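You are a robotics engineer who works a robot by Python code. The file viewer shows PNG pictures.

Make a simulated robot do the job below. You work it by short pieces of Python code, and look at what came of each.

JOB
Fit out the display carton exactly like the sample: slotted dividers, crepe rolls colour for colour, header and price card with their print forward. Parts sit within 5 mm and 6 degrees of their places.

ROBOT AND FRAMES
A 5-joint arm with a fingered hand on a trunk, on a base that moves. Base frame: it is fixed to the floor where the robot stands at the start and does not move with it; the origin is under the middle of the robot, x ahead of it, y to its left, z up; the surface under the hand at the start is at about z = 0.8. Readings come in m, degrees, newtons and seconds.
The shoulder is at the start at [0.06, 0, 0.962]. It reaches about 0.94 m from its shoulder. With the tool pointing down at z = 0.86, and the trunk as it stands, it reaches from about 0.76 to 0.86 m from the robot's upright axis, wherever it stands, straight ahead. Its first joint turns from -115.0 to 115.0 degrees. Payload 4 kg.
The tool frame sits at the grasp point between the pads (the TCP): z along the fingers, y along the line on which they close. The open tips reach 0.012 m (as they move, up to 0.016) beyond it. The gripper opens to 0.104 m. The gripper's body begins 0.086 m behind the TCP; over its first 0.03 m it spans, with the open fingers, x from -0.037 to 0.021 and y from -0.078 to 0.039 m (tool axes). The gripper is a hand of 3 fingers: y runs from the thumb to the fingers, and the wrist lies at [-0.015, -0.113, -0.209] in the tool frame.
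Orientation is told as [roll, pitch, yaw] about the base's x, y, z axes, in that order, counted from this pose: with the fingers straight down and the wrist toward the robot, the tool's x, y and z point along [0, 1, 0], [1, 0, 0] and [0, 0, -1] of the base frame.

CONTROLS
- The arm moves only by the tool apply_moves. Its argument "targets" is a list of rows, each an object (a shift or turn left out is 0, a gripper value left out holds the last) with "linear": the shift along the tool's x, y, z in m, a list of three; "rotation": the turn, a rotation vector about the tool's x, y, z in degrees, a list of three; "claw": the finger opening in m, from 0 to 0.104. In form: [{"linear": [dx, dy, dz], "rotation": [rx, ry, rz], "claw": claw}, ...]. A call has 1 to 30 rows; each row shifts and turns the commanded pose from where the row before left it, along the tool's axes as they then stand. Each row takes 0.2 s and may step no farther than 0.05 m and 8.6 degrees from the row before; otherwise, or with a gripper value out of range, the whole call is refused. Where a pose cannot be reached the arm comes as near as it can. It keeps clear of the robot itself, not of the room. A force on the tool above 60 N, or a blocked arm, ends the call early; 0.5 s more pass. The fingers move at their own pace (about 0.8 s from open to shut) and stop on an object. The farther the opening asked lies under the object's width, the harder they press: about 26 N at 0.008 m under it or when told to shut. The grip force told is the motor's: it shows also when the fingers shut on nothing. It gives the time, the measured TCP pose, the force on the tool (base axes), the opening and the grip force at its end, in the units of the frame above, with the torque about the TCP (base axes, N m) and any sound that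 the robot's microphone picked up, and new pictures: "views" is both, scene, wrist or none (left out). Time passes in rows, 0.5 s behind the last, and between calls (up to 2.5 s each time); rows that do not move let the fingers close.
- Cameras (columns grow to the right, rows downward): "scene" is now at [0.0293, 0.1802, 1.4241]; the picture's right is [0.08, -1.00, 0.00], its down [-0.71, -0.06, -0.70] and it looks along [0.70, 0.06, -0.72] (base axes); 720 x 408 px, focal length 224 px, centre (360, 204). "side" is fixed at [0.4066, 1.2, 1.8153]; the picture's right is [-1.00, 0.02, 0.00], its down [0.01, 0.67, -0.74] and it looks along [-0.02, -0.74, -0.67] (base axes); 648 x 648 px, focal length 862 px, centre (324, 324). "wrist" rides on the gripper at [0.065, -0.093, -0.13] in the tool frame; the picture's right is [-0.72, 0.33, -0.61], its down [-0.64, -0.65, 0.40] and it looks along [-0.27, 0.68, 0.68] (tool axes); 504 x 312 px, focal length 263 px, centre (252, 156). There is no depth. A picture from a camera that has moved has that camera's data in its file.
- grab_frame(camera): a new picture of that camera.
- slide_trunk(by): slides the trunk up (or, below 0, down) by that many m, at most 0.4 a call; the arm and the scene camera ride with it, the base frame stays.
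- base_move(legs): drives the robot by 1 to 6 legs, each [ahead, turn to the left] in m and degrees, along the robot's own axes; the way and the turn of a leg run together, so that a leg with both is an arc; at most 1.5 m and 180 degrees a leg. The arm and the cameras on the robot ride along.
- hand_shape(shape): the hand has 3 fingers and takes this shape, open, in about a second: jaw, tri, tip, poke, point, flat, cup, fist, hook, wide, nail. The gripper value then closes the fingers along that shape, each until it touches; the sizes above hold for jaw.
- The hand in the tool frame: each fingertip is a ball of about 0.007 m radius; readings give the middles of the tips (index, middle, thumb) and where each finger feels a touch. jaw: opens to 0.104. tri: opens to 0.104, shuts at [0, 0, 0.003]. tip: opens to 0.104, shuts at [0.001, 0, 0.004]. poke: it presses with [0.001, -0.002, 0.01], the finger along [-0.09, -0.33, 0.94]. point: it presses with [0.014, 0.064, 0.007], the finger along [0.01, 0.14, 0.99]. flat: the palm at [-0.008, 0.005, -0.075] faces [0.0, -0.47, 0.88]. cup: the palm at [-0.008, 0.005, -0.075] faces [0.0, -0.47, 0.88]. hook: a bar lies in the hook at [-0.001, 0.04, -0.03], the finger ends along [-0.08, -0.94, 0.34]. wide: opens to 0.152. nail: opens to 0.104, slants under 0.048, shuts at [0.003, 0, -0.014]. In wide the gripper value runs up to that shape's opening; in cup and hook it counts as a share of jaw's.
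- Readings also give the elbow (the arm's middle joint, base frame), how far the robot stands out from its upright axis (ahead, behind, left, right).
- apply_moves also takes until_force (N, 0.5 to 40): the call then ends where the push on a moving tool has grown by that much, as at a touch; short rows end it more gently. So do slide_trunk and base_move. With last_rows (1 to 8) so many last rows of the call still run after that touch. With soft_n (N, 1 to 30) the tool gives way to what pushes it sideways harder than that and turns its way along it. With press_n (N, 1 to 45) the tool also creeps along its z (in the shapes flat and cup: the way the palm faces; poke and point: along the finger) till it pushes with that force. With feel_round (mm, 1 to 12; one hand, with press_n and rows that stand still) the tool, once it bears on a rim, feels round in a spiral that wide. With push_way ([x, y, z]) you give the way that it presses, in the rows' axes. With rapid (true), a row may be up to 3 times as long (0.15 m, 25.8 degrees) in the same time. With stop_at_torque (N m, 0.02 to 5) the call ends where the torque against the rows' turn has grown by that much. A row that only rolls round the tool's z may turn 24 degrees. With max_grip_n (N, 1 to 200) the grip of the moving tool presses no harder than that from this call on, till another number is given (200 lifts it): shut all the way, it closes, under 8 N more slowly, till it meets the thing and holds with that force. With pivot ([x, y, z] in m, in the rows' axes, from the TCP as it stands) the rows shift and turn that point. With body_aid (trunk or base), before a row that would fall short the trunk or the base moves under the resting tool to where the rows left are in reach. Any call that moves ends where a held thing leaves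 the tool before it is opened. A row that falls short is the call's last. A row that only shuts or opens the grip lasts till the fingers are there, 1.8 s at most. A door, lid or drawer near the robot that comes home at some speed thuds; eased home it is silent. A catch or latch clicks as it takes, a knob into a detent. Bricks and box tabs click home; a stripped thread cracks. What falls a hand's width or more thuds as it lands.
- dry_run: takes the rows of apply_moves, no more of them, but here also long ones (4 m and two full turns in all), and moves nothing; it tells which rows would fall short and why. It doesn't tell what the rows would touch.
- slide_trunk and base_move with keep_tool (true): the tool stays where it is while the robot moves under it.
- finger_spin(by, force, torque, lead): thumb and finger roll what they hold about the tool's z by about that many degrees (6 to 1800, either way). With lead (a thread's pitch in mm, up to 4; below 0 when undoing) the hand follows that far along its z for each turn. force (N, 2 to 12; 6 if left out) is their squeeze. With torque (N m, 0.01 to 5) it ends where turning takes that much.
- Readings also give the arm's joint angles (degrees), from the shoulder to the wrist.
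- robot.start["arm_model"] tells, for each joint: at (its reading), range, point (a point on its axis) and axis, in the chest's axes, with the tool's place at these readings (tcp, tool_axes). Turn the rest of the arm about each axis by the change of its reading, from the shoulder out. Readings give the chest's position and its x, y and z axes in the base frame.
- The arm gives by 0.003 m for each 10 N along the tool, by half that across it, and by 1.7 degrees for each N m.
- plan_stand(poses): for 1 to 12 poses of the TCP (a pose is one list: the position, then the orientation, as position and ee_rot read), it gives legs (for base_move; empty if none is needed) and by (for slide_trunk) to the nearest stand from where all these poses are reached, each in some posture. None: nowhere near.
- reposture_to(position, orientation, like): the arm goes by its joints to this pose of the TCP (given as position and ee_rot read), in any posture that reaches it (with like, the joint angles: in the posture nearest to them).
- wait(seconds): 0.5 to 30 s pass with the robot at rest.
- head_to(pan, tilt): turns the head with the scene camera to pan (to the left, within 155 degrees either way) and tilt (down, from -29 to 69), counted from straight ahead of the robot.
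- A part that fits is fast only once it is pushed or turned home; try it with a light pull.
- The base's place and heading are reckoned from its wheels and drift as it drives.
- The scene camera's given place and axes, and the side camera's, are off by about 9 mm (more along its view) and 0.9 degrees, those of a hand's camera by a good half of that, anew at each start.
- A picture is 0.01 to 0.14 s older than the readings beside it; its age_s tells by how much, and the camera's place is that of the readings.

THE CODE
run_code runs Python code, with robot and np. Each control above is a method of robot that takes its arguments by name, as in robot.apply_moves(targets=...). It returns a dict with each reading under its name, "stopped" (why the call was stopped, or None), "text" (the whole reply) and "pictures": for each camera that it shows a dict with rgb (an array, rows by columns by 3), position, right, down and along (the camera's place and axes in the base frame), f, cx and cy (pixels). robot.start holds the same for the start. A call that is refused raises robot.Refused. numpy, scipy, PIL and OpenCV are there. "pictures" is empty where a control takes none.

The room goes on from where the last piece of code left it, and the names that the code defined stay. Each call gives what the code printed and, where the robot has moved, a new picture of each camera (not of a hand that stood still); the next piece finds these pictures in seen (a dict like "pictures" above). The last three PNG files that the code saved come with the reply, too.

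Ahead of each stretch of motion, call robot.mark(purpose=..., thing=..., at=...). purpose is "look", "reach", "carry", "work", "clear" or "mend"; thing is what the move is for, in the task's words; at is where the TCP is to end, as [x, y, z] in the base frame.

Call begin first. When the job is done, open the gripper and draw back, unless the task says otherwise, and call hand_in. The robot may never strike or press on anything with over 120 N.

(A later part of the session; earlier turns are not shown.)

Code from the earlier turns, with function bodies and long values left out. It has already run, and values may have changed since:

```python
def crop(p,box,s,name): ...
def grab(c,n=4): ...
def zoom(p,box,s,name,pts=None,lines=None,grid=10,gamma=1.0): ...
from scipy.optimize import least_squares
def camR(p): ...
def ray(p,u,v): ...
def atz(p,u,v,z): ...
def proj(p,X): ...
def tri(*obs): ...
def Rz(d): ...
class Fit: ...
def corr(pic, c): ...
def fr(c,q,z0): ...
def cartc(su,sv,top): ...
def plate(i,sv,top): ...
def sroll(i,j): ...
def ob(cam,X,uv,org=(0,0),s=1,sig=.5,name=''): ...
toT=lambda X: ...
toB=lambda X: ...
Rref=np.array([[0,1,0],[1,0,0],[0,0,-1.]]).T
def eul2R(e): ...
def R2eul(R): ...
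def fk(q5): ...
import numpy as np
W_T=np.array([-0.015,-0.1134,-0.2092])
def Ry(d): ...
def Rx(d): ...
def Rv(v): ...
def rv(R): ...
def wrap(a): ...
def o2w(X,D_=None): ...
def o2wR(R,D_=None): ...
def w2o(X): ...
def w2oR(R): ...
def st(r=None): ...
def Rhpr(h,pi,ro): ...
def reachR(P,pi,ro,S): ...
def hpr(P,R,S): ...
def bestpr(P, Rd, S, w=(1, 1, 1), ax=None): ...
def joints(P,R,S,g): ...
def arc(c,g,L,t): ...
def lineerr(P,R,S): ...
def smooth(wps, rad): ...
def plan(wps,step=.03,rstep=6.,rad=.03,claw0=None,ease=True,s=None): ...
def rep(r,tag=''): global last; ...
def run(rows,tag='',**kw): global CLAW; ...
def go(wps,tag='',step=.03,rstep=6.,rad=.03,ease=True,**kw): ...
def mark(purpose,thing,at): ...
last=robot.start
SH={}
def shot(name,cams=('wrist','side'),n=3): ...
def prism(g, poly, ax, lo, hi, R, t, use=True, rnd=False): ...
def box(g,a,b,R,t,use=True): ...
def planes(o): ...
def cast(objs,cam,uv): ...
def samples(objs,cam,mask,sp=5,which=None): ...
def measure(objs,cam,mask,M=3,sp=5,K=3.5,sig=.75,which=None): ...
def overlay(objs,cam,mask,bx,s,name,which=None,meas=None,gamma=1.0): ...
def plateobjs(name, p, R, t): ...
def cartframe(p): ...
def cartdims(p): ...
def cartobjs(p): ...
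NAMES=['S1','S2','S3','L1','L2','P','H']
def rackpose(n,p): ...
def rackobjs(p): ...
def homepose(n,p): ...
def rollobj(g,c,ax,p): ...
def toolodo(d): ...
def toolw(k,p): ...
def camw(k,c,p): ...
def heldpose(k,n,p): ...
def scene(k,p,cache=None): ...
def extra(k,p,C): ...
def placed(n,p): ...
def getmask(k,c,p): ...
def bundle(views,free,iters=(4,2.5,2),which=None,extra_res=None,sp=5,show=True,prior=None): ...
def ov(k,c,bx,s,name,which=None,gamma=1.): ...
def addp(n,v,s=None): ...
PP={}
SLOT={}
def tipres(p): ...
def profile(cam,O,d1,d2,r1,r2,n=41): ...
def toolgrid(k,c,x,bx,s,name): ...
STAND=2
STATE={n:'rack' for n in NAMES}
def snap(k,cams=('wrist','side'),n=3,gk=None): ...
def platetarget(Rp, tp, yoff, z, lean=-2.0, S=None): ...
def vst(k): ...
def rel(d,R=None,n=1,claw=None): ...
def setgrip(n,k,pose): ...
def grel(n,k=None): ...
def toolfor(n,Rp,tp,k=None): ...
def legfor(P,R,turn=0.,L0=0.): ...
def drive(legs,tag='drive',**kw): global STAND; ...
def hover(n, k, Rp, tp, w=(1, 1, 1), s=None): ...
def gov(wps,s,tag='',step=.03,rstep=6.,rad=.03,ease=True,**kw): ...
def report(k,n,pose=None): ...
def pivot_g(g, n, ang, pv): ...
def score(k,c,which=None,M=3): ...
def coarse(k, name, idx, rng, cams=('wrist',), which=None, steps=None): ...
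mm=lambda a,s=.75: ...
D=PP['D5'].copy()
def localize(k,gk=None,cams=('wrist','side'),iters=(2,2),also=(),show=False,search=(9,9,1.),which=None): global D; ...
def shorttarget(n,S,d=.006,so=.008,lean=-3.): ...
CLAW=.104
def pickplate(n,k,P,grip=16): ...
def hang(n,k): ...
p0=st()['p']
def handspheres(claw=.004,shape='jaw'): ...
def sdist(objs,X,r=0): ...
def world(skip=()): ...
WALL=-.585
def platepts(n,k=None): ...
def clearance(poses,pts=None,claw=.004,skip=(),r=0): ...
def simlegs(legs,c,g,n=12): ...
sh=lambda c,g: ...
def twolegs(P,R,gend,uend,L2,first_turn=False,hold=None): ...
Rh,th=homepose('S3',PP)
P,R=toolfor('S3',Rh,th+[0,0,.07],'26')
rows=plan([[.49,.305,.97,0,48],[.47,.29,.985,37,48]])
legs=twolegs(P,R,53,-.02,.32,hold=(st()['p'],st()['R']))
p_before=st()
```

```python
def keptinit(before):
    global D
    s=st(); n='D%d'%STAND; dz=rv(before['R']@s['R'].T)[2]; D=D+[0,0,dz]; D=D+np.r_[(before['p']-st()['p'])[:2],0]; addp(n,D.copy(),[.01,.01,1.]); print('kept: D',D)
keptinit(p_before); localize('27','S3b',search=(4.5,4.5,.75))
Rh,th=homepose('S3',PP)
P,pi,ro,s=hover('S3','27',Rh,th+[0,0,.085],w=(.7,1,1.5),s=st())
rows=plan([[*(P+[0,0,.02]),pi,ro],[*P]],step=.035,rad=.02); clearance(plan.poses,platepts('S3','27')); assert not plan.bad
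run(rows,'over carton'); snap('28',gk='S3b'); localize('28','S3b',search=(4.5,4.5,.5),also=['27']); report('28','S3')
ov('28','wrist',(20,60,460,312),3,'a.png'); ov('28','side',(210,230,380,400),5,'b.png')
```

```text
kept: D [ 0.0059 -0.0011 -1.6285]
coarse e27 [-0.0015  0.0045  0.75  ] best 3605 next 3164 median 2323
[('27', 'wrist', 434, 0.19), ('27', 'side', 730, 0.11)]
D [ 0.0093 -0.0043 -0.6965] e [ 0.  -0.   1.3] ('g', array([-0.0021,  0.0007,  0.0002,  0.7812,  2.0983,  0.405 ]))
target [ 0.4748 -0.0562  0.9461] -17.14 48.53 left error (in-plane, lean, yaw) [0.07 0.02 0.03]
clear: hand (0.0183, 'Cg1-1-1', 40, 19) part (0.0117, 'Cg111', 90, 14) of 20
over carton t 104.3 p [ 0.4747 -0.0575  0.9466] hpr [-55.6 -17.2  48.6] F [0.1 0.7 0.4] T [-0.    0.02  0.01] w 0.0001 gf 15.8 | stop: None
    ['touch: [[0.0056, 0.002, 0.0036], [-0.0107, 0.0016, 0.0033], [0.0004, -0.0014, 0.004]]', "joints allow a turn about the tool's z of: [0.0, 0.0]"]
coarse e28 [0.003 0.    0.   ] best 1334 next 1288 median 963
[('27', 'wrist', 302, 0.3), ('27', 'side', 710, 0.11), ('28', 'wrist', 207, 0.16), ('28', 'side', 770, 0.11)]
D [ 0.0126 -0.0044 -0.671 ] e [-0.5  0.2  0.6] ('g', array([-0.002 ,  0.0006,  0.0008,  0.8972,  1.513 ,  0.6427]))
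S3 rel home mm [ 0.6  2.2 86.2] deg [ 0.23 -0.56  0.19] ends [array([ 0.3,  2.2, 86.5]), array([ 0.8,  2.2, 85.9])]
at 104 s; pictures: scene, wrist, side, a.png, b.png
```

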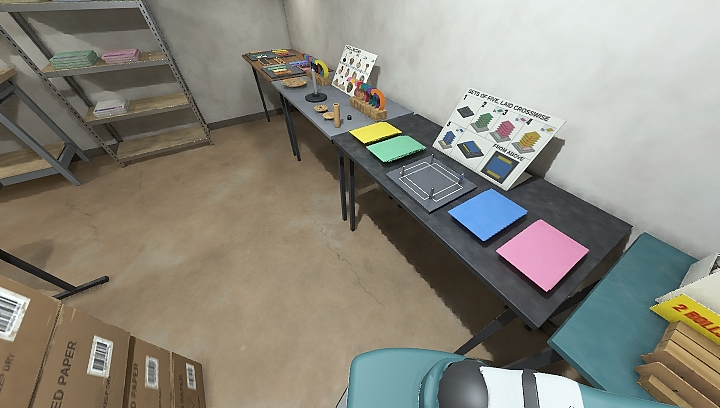

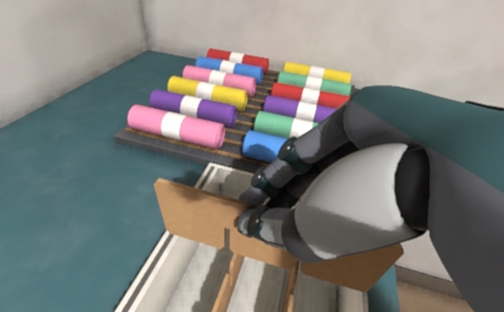

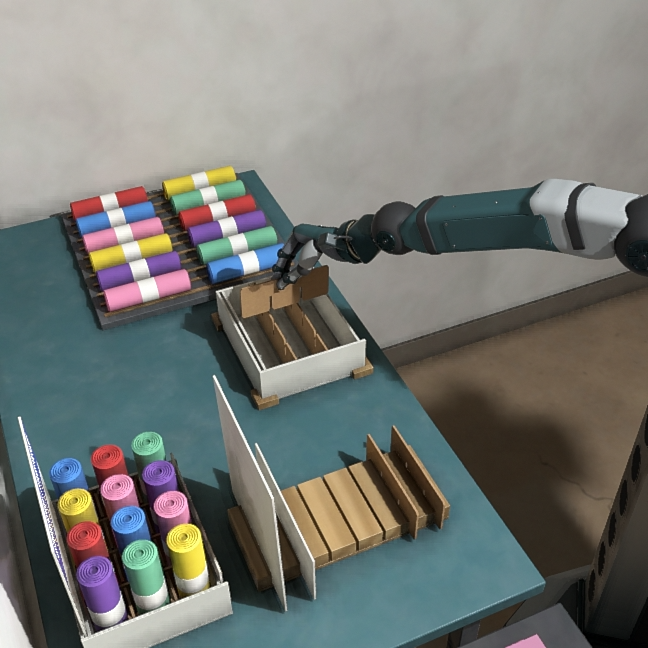

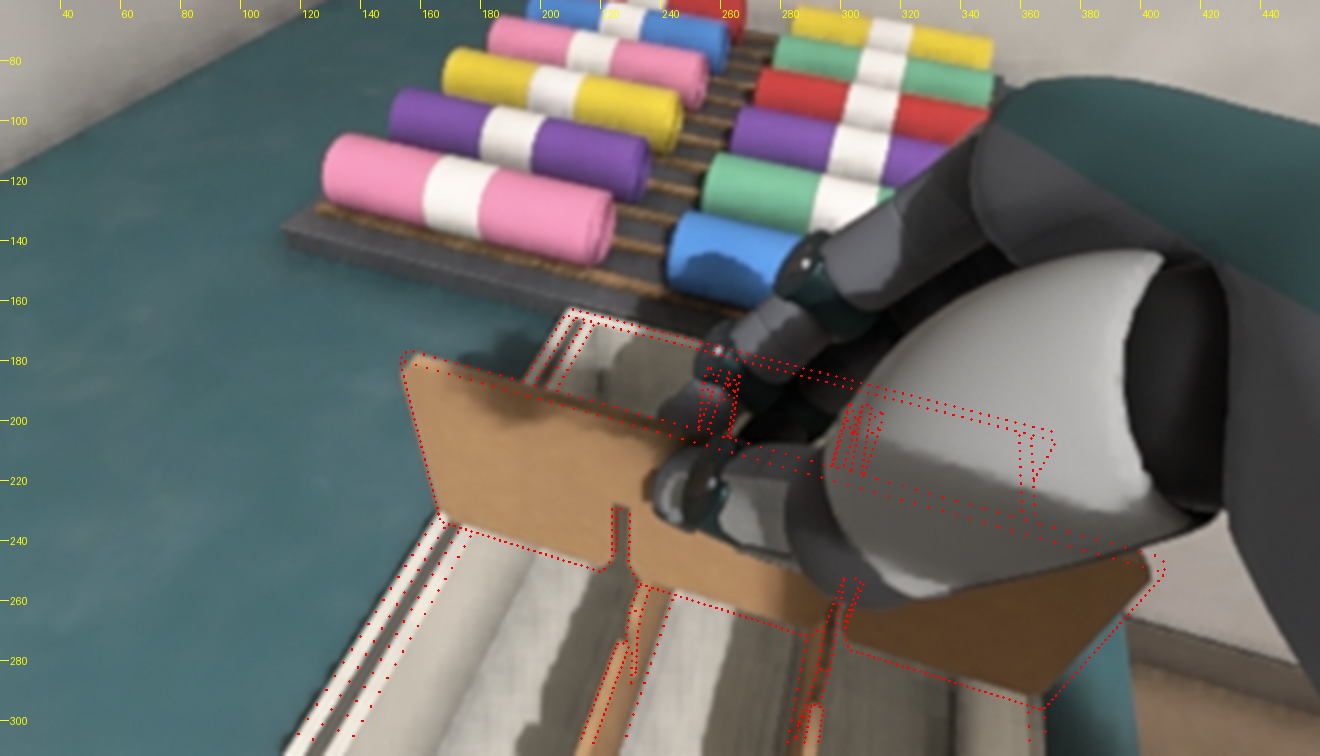

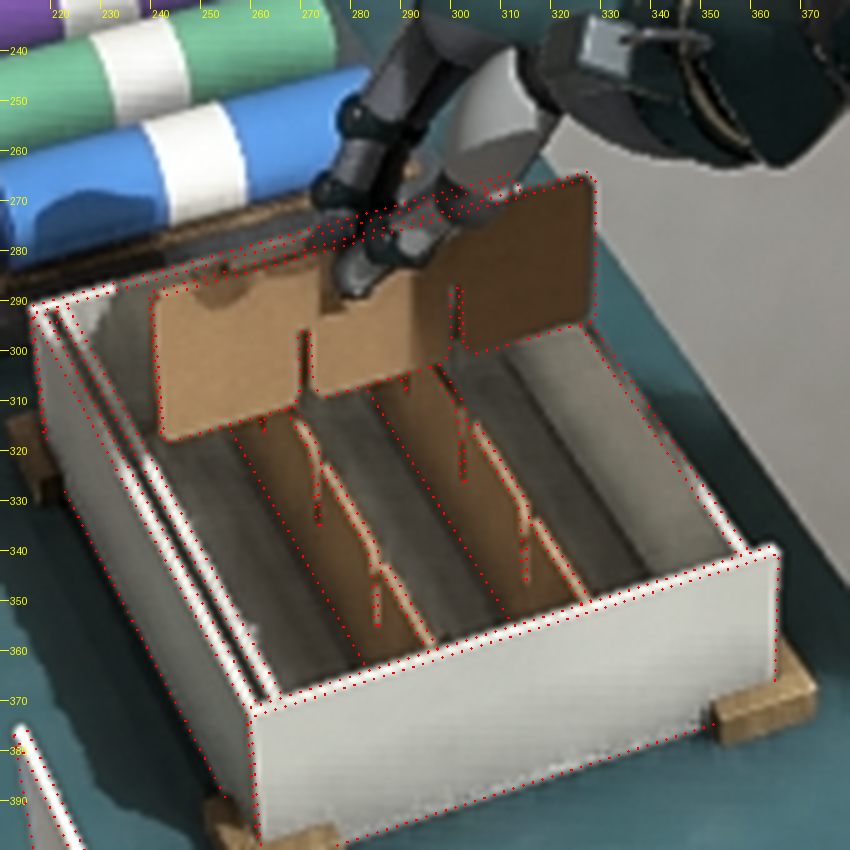

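```python
wide=(np.zeros(6),np.array([.004]*3+[.5]*3))
PP['e27']=np.zeros(6); coarse('27','e27',(0,1,5),(mm(6),mm(6),np.arange(-1.5,1.51,.25)),which=('C','B','L','S1','S2','P','H'))
bundle([('27','wrist')],['e27'],iters=(3,2,2),which=('C','B','L','S1','S2','P','H'),prior={'e27':wide})
addp('gS3c',PP['gS3'],[.002]*3+[2]*3); SH['28']['gk']='S3c'
bundle([('28','wrist'),('28','side')],['e28','gS3c'],iters=(4,3,2,2),prior={'e28':(np.zeros(6),np.array([.004]*3+[.1,.1,.5]))}); report('28','S3')
ov('27','wrist',(100,0,504,312),3,'a.png'); ov('28','wrist',(100,150,420,312),4,'b.png')
```

```text
coarse e27 [-0.003  0.     0.   ] best 3534 next 3295 median 2179
e27 [-0.0027 -0.0003  0.0017  0.0171  0.2587 -0.0395] +- [0.0003 0.0003 0.0002 0.1037 0.1121 0.0383]
[('27', 'wrist', 370, 0.15)]
e28 [-0.0007  0.0008  0.0009 -0.0182  0.0109  0.0458] +- [0.0002 0.0004 0.0003 0.0922 0.0921 0.1034]
gS3c [-0.0004  0.001   0.0004  0.9627  0.1947  1.1086] +- [0.0006 0.0003 0.0007 0.5678 0.3687 0.4767]
[('28', 'wrist', 216, 0.14), ('28', 'side', 772, 0.11)]
S3 rel home mm [ 1.6  2.4 86.2] deg [ 0.3  -1.9   0.69] ends [array([ 0.7,  2.4, 86.6]), array([ 2.5,  2.4, 85.9])]
at 104 s; pictures: a.png, b.png
```

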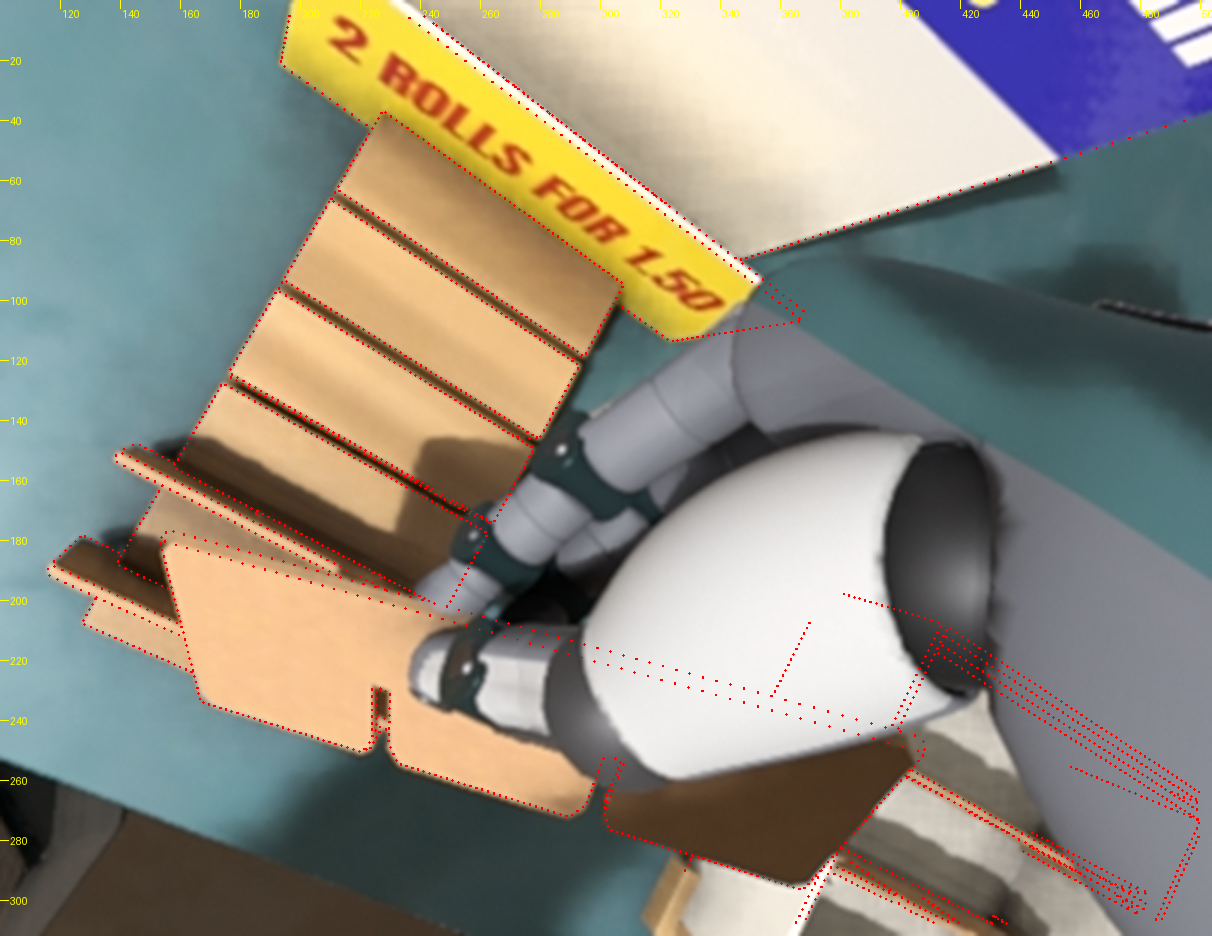

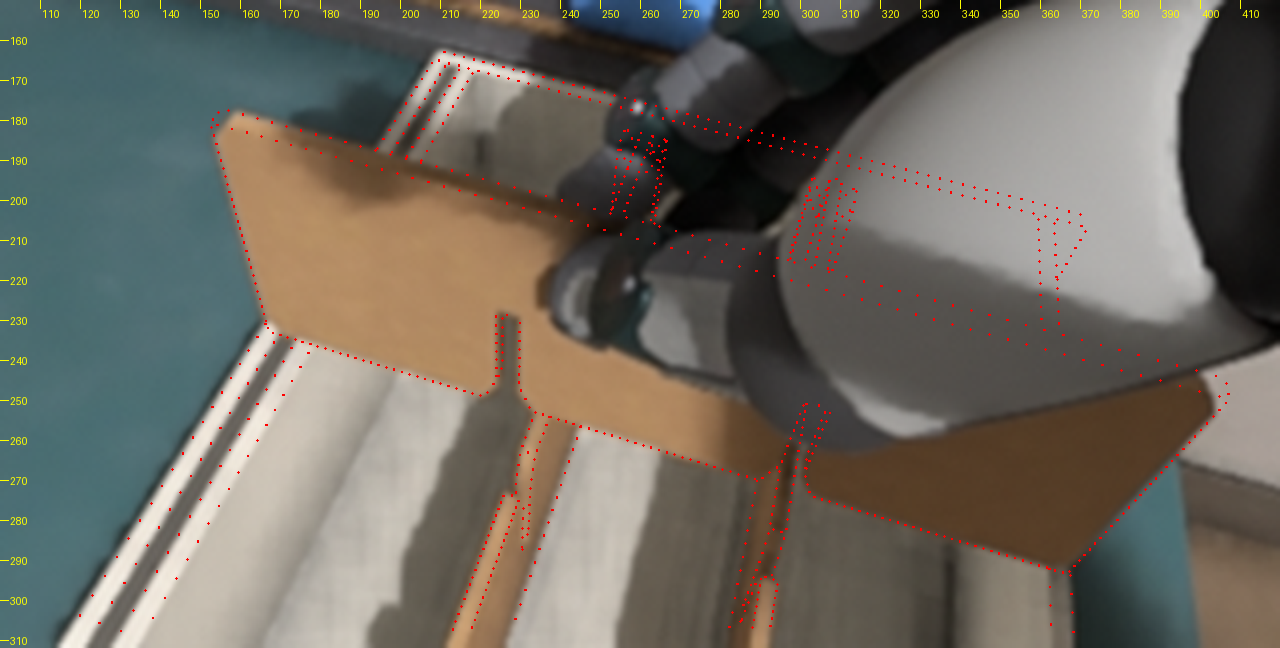

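```python
PP['gS3c']=(PP['gS3c']*2+PP['gS3'])/3
P,pi,ro,s=hover('S3','28',Rh,th+[0,0,.0685],w=(1,1,1.5))
gov([[*P,pi,ro]],s,'hover',step=.012)
snap('29',gk='S3c'); PP['e29']=PP['e28'].copy()
pr={'e28':(np.zeros(6),np.array([.004]*3+[.1,.1,.3])),'e29':(np.zeros(6),np.array([.004]*3+[.1,.1,.3]))}
bundle([('28','wrist'),('28','side'),('29','wrist'),('29','side')],['e28','e29','gS3c'],iters=(3,2),prior=pr); report('29','S3')
ov('29','wrist',(100,140,420,312),4,'b.png')
```

```text
target [ 0.475  -0.0561  0.9294] -15.81 49.26 left error (in-plane, lean, yaw) [-0.08 -0.05 -0.05]
hover t 105.2 p [ 0.4756 -0.0561  0.931 ] hpr [-55.8 -15.9  49.2] F [-0.7 -0.4 -0.4] T [ 0.02 -0.02  0.02] w 0.0001 gf 16.0 | stop: None
    ['touch: [[0.0059, 0.0006, 0.0035], [-0.0108, 0.0023, 0.0032], [-0.0003, -0.0015, 0.0029]]', "joints allow a turn about the tool's z of: [0.0, 0.0]"]
e28 [-0.0007  0.001   0.001  -0.032   0.0123  0.0421] +- [0.0002 0.0004 0.0003 0.0919 0.0912 0.1   ]
e29 [-0.0007  0.0007  0.0004 -0.0262  0.0065 -0.0258] +- [0.0002 0.0004 0.0002 0.0883 0.0909 0.0849]
gS3c [-0.0006  0.001   0.0006  1.0847  0.2813  1.0047] +- [0.0004 0.0002 0.0005 0.4469 0.2166 0.3572]
[('28', 'wrist', 216, 0.14), ('28', 'side', 772, 0.11), ('29', 'wrist', 241, 0.16), ('29', 'side', 775, 0.11)]
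S3 rel home mm [-1.4  0.2 69.4] deg [ 0.17 -0.43  0.13] ends [array([-1.6,  0.2, 69.6]), array([-1.2,  0.2, 69.2])]
at 105 s; pictures: scene, wrist, side, b.png
```

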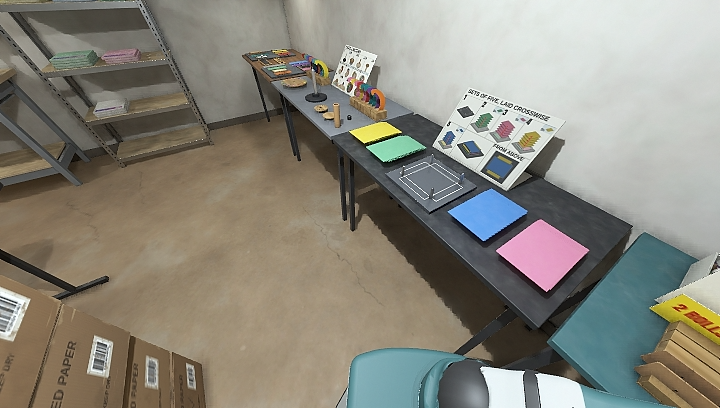

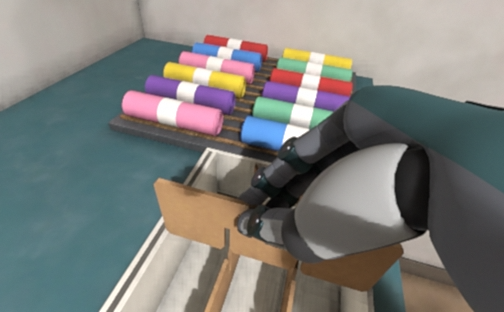

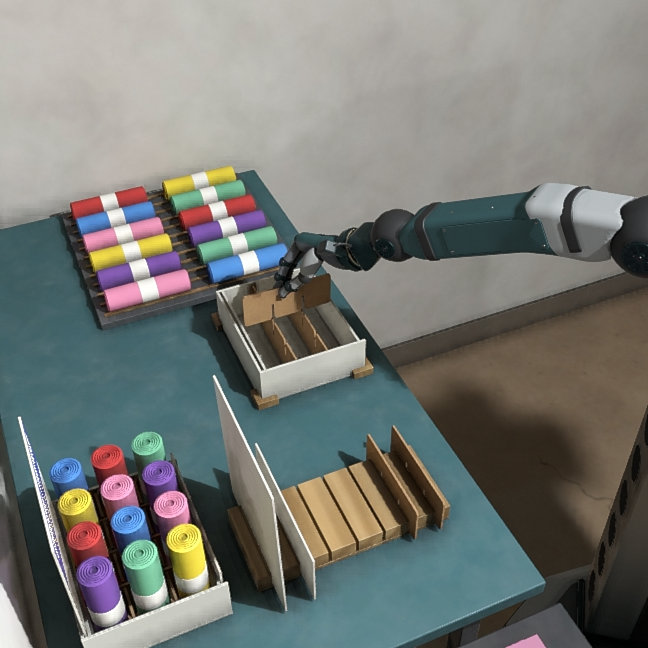

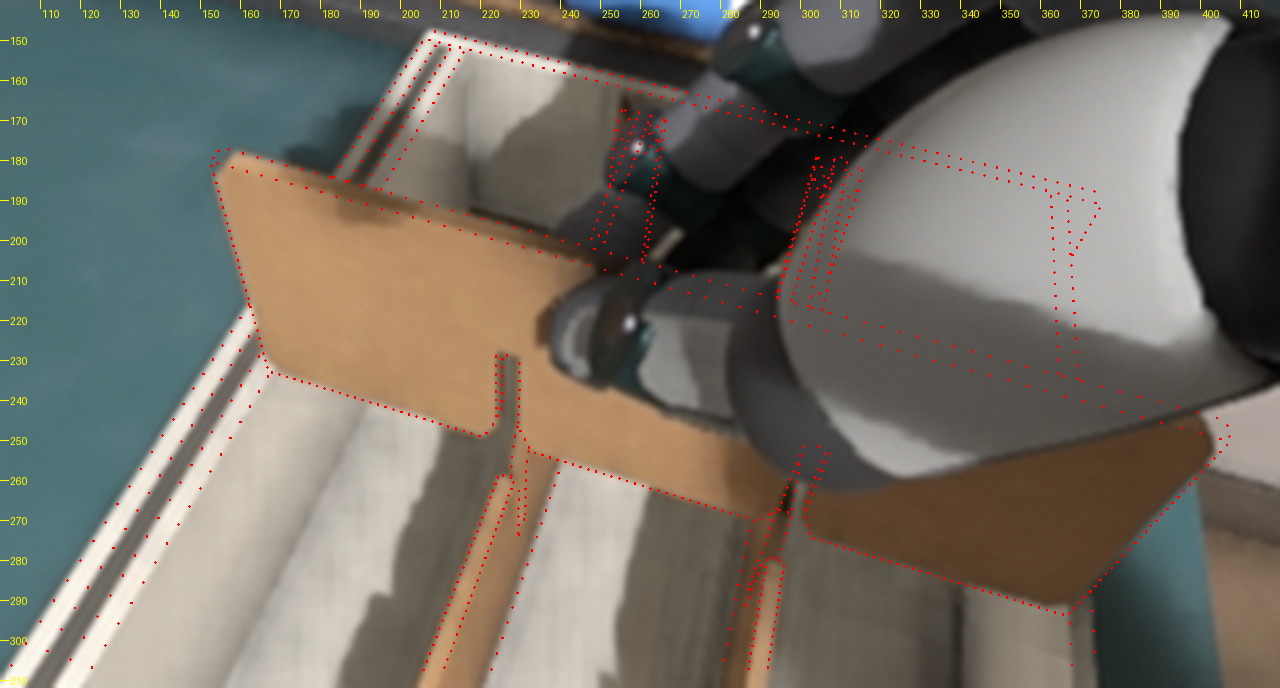

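```python
Pw,Rw=toolw('29',PP)
run(rel([-.0004,-.001,-.003],Rw,1)+rel([0,0,-.068],Rw,14),'insert',until_force=4)
snap('30',gk='S3d'); addp('gS3d',PP['gS3c'],[.002]*3+[3]*3); PP['e30']=PP['e29'].copy()
bundle([('30','wrist'),('30','side')],['e30','gS3d'],iters=(3,2),prior={'e30':pr['e29']},show=False); report('30','S3')
ov('30','wrist',(80,60,420,312),4,'b.png')
```

```text
insert t 108.6 p [ 0.4748 -0.0567  0.8595] hpr [-55.9 -15.9  49.1] F [-0.2  0.3  1. ] T [0.   0.01 0.01] w 0.0005 gf 15.9 | stop: None
    ['touch: [[0.0073, 0.0011, 0.0032], [-0.011, 0.0024, 0.0029], [0.0008, -0.0019, 0.0036]]', "joints allow a turn about the tool's z of: [0.0, 0.0]"]
[('30', 'wrist', 385, 0.2), ('30', 'side', 776, 0.11)]
S3 rel home mm [-1.6 -1.5  1.5] deg [ 0.83 -1.45  1.53] ends [array([-3.6, -1.5,  2.6]), array([ 0.5, -1.5,  0.4])]
at 109 s; pictures: scene, wrist, side, b.png
```

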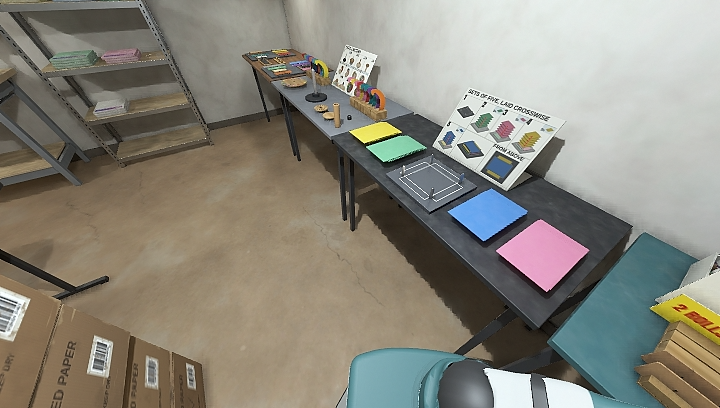

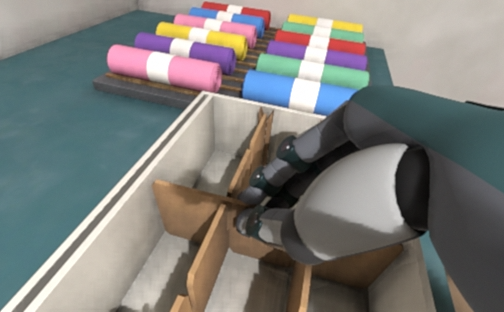

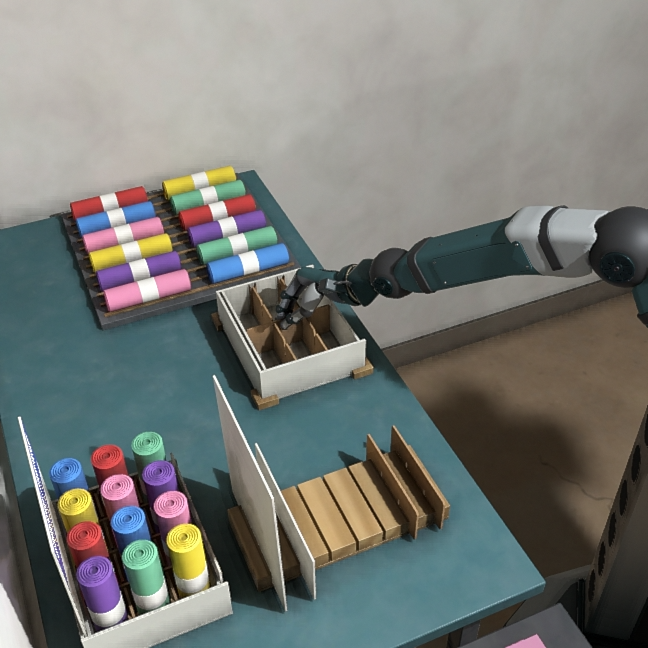

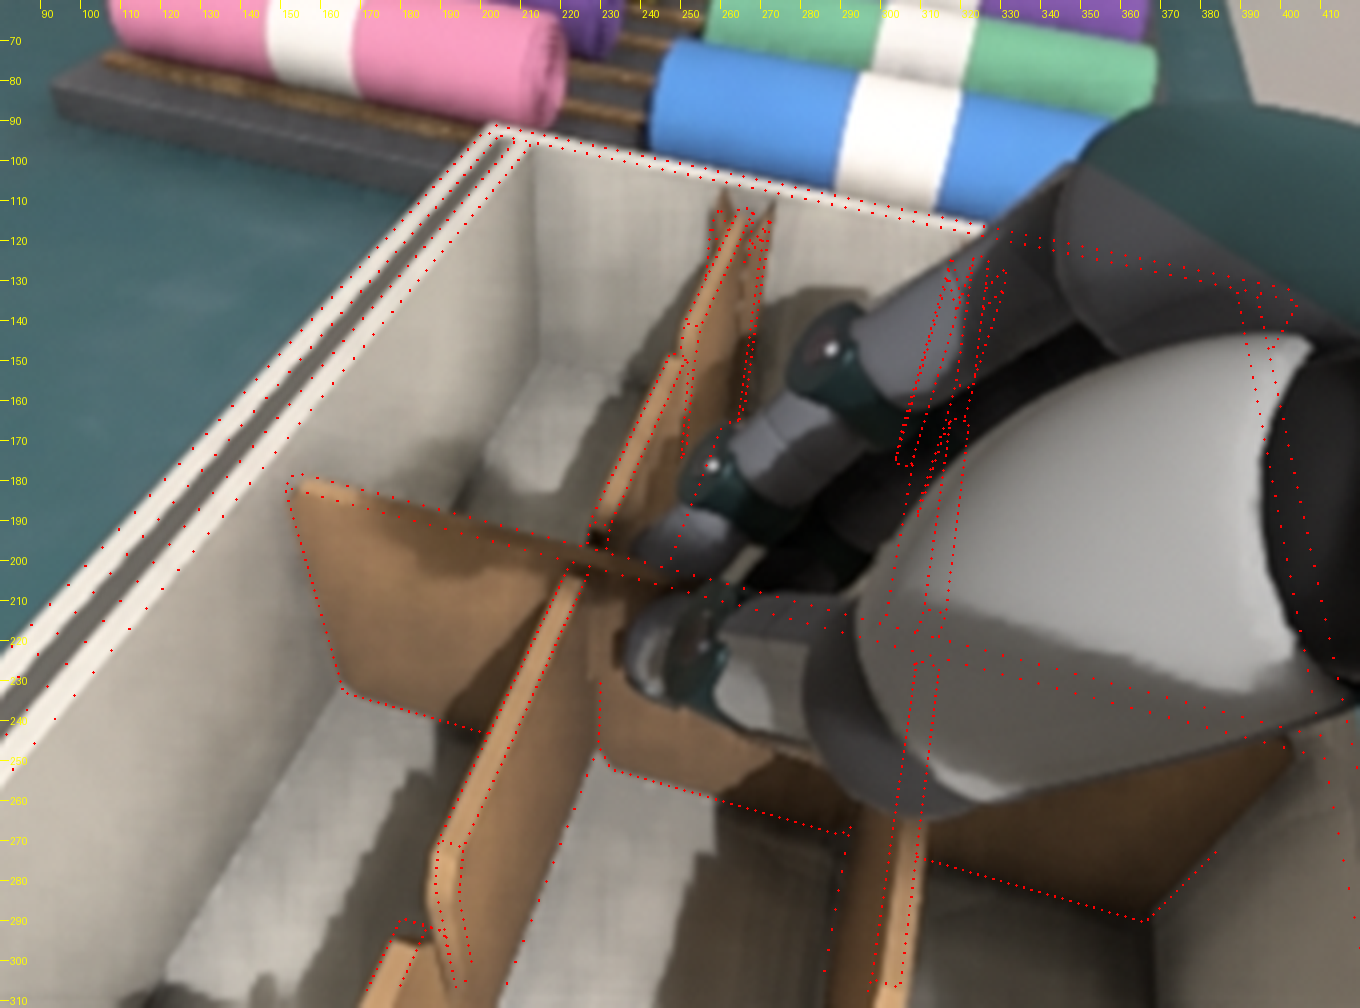

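```python
def release(n,thing,up=.05,claw=.012):
    global CLAW
    s=st(); mark('clear',thing,s['p']+[0,0,up]); CLAW=claw
    run([dict(claw=claw),dict(claw=claw)]+plan([[*(s['p']+[0,0,up])]],step=.025),'release'); STATE[n]='home'; addp('h'+n,np.zeros(6),[.0015,.002,.002,.5,1,.7])
def checkhome(k,names):
    PP['e'+k]=np.zeros(6)
    bundle([(k,'wrist'),(k,'side')],['e'+k]+['h'+n for n in names],iters=(3,2,2),prior={'e'+k:(np.zeros(6),np.array([.003]*3+[.1,.1,.3]))},show=False)
    for n in names: print(n,(PP['h'+n][:3]*1e3).round(1),PP['h'+n][3:].round(2))
release('S3','short slotted divider'); snap('31'); checkhome('31',['L1','L2','S3'])
ov('31','wrist',(60,100,420,312),3,'a.png'); ov('31','side',(210,255,380,400),6,'b.png')
```

```text
release t 111.0 p [ 0.4763 -0.0569  0.908 ] hpr [-55.7 -15.9  49.2] F [0.4 0.4 0. ] T [0.01 0.02 0.04] w 0.0135 gf 0.1 | stop: None
    ["joints allow a turn about the tool's z of: [0.0, 0.0]"]
[('31', 'wrist', 265, 0.17), ('31', 'side', 777, 0.11)]
L1 [0.2 0.  0.1] [ 0.02  0.02 -0.01]
L2 [ 0.  -0.2  0. ] [0.01 0.12 0.  ]
S3 [ 1.7 -0.9 -2.8] [-0.24  0.94  0.15]
at 111 s; pictures: scene, wrist, side, a.png, b.png
```

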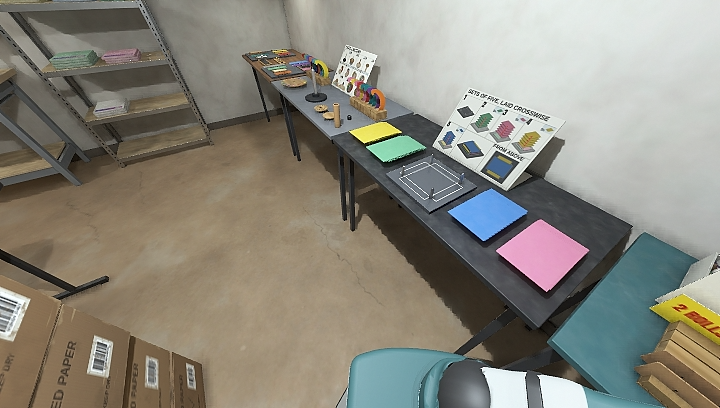

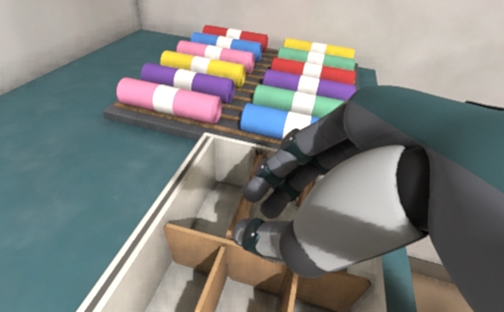

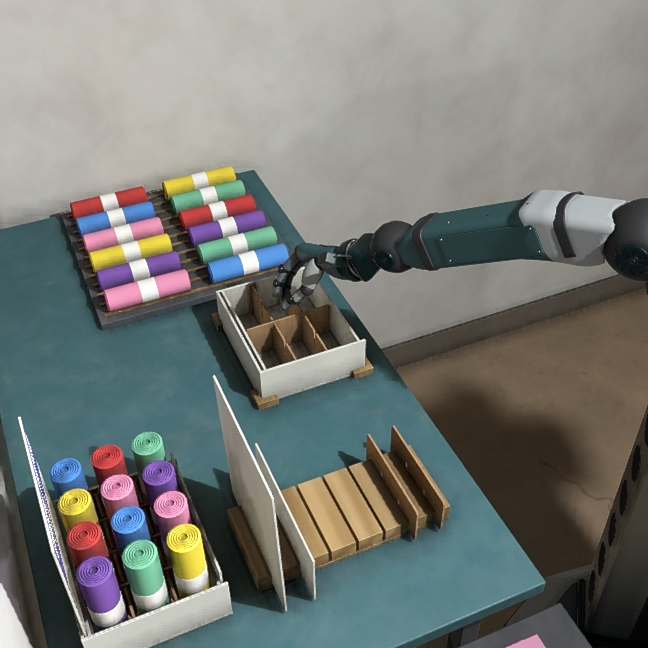

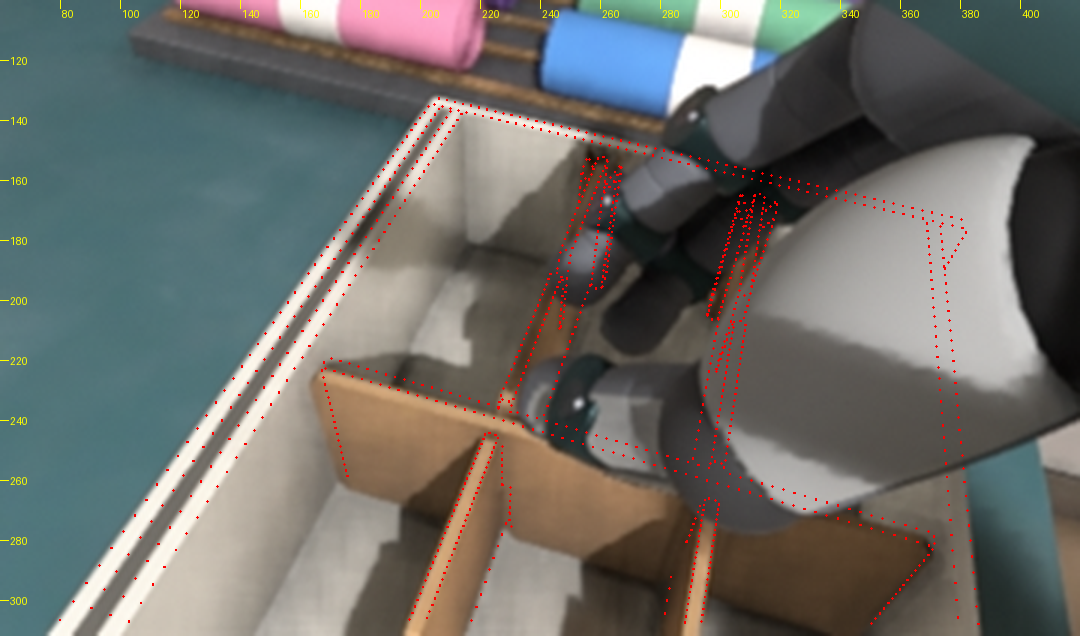

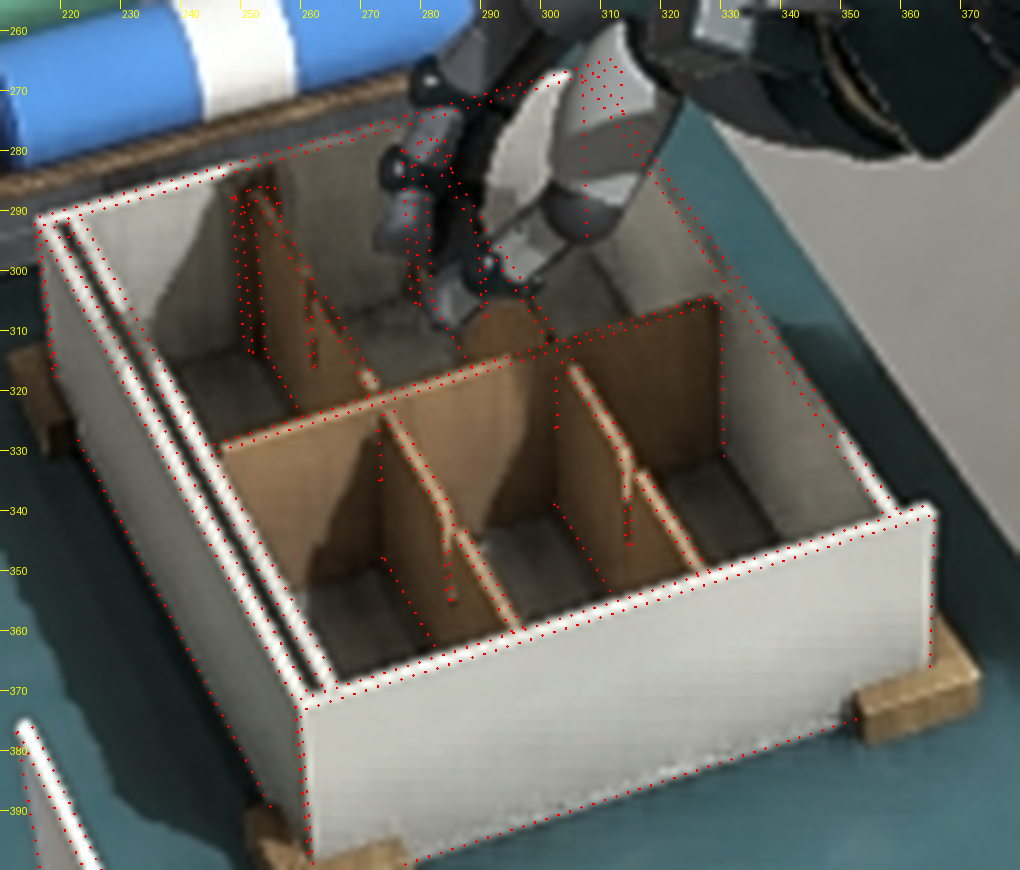

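```python
PP['hS3']=np.zeros(6); coarse('31','hS3',(0,2,5),(mm(4,.5),mm(4,.5),np.arange(-3,3.1,.5)),cams=('wrist','side'),which='S3')
for n in ('L1','L2'): PP['h'+n]=np.zeros(6); coarse('31','h'+n,(0,1),(mm(1,.5),mm(3,.5)),cams=('wrist','side'),which=n)
bundle([('31','wrist'),('31','side')],['e31','hS3','hL1','hL2'],iters=(2,2),sp=2.5,prior={'e31':(np.zeros(6),np.array([.003]*3+[.1,.1,.3])),'hS3':(np.zeros(6),np.array([.003,.002,.003,1,2,2]))})
ov('31','wrist',(140,200,400,312),5,'a.png',which=('S','L'))
```

```text
coarse hS3 [ 0.     -0.0005  2.    ] best 672 next 661 median 528
coarse hL1 [0.0005 0.0015] best 585 next 573 median 532
coarse hL2 [ 0.     -0.0005] best 235 next 231 median 223
e31 [-0.0017 -0.0004 -0.      0.0834  0.0485 -0.0055] +- [0.0003 0.0006 0.0005 0.0925 0.0964 0.0755]
hS3 [-0.0006 -0.0013  0.0047  0.0251 -1.9314  1.3235] +- [0.0008 0.0006 0.0011 0.6761 0.3356 0.4955]
hL1 [0.0004 0.0012 0.0004 0.0235 0.0332 0.0137] +- [0.0003 0.0007 0.0005 0.2812 0.3119 0.1979]
hL2 [0.0001 0.0001 0.0006 0.055  0.4972 0.0611] +- [0.0005 0.0018 0.0008 0.2901 0.5533 0.2626]
[('31', 'wrist', 367, 0.12), ('31', 'side', 1581, 0.11)]
at 111 s; pictures: a.png
```

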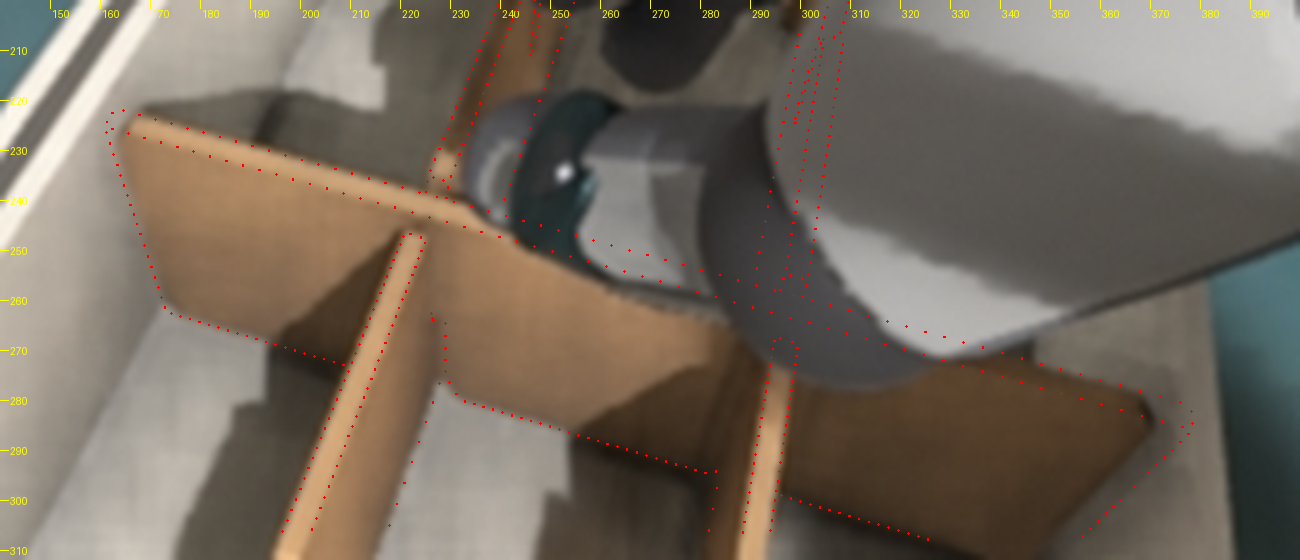

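```python
bundle([('31','wrist'),('31','side')],['e31','hS3','hL1','hL2'],iters=(2,2),sp=2.5,prior={'e31':(np.zeros(6),np.array([.003]*3+[.1,.1,.3])),'hS3':(np.zeros(6),np.array([.003,.002,.0002,.2,2,2]))})
def foldin(k):
    # hand a shot's own shift to the drift, for planning
    global D
    D=D+np.r_[PP['e'+k][:2],0]
def backtorack(n):
    Rp,tp=rackpose(n,PP); P=tp+Rp@[.0008,.008,PP['hd']-.006]; R=Rp@Ry(-2.5)@Rx(38)@Rref
    mark('reach','short slotted divider',P)
    rows=plan([[.47,.02,.95,-5,40],[.47,.29,.965,37,-18]],step=.04,rstep=7,rad=.05); clearance(plan.poses,claw=.012); assert not plan.bad
    run(rows,'upright'); before=st()
    legs=twolegs(P,R,90.5,-.005,-.32,first_turn=True,hold=(before['p'],before['R']))
    return legs,before
legs,before=backtorack('S2')
```

```text
e31 [-0.0018 -0.      0.0002  0.0662  0.0558 -0.0297] +- [0.0002 0.0005 0.0004 0.0903 0.0964 0.0755]
hS3 [ 0.0008 -0.0005  0.0001  0.0258 -1.1923  1.4543] +- [0.0005 0.0005 0.0002 0.1958 0.3119 0.3657]
hL1 [ 0.0005  0.0013  0.0002 -0.0091 -0.0515 -0.045 ] +- [0.0003 0.0006 0.0005 0.2809 0.3292 0.1969]
hL2 [ 0.0001 -0.0001  0.0005  0.0684  0.5215  0.0949] +- [0.0005 0.0016 0.0008 0.289  0.5497 0.2618]
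[('31', 'wrist', 365, 0.12), ('31', 'side', 1595, 0.11)]
clear: hand (0.0095, 'Cg1-1-1', 40, 0) part None of 17
upright t 114.8 p [0.4708 0.292  0.9645] hpr [-30.   37.2 -17.9] F [ 0.5  0.1 -0.3] T [-0.01 -0.01 -0.01] w 0.0136 gf 0.1 | stop: None
    ["joints allow a turn about the tool's z of: [0.0, 0.0]"]
legs [[-0.32, 55.925], [-0.359, -18.379]] end [-0.005  -0.1554  0.962 ] 90.5 max u -0.005 joints [ 52.69  24.37 114.47 -11.68  50.52   0.44]
held-tool joints [ 54.8  31.3  45.3  78.8 -15.    0.6] [107.4  46.1  70.   88.7  47.8   0.7]
at 115 s; pictures: scene, wrist, side
```

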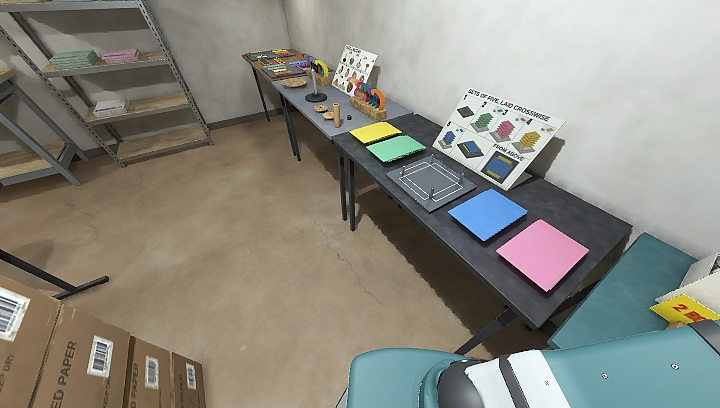

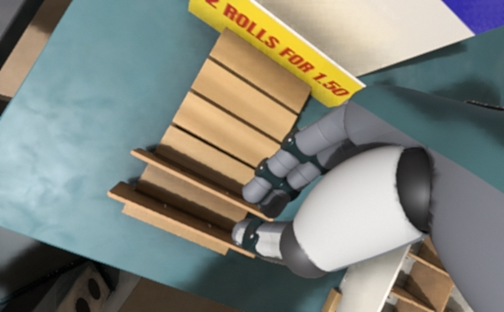

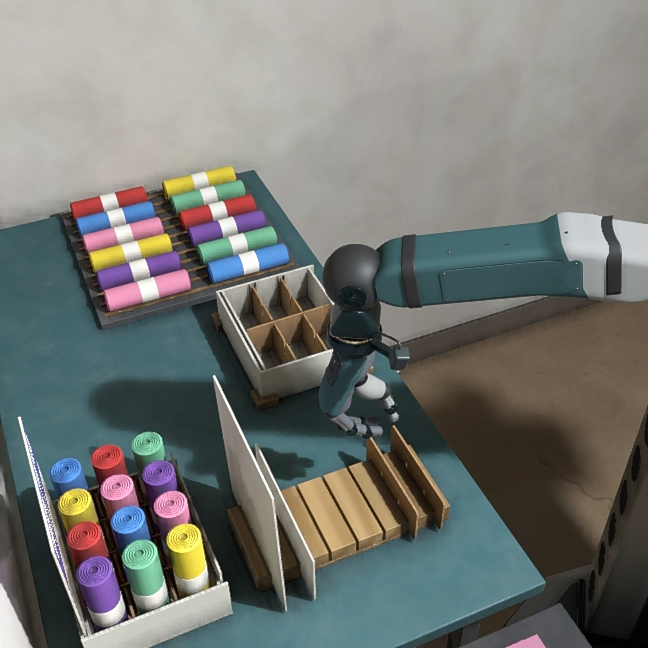

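```python
drive(legs,keep_tool=True); keptinit(before); snap('32'); localize('32',search=(6,6,1.25))
def aboveshort(n,k):
    s=st(); P,pi,ro=shorttarget(n,s['S'],lean=-2.5)
    rows=plan([[*(P+[0,0,.055]),pi,ro,.012],[*(P+[0,0,.028])]],step=.03,rstep=7,rad=.02); clearance(plan.poses,claw=.012); assert not plan.bad
    run(rows,'above '+n); snap(k); localize(k,search=(3,3,.5)); Pw,Rw=toolw(k,PP); print(((Pw-P)*1e3).round(1),'plate normal in tool',Rw.T@rackpose(n,PP)[0][:,0]); return P
P=aboveshort('S2','33')
ov('33','wrist',(40,40,420,312),3,'a.png')
```

```text
drive t 130.5 p [0.4768 0.2835 0.965 ] hpr [35.7 37.2 48. ] F [1.5 0.2 0.4] T [0.02 0.01 0.01] w 0.0136 gf 0.0 | stop: None
   base [ 0.0001 -0.1634  0.9616] 90.51
kept: D [ 0.0074  0.0029 -0.5126]
coarse e32 [ 0.     -0.0037 -0.5   ] best 3903 next 3651 median 2327
[('32', 'wrist', 462, 0.17), ('32', 'side', 734, 0.12)]
D [ 0.005   0.0035 -1.0701] e [-0.   0.   0.1] 
S2 target [0.4591 0.3117 0.8624] [-16.5162  52.7316] phi 39.8 res 2.1319752246315756e-24
clear: hand (0.0108, 'S2', 12, 9) part None of 10
above S2 t 133.0 p [0.4594 0.3128 0.8907] hpr [ 37.7 -16.4  52.8] F [-0.4 -0.4  0.5] T [ 0.03  0.02 -0.01] w 0.0136 gf 0.0 | stop: None
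    ["joints allow a turn about the tool's z of: [0.0, 0.0]"]
coarse e33 [ 0.0008  0.0008 -0.25  ] best 2370 next 2092 median 1592
[('33', 'wrist', 289, 0.14), ('33', 'side', 764, 0.11)]
D [ 0.0059  0.0046 -1.1176] e [-0.  0.  0.] 
[ 0.3  1.6 27.3] plate normal in tool [0.0024 0.9991 0.0428]
at 133 s; pictures: scene, wrist, side, a.png
```

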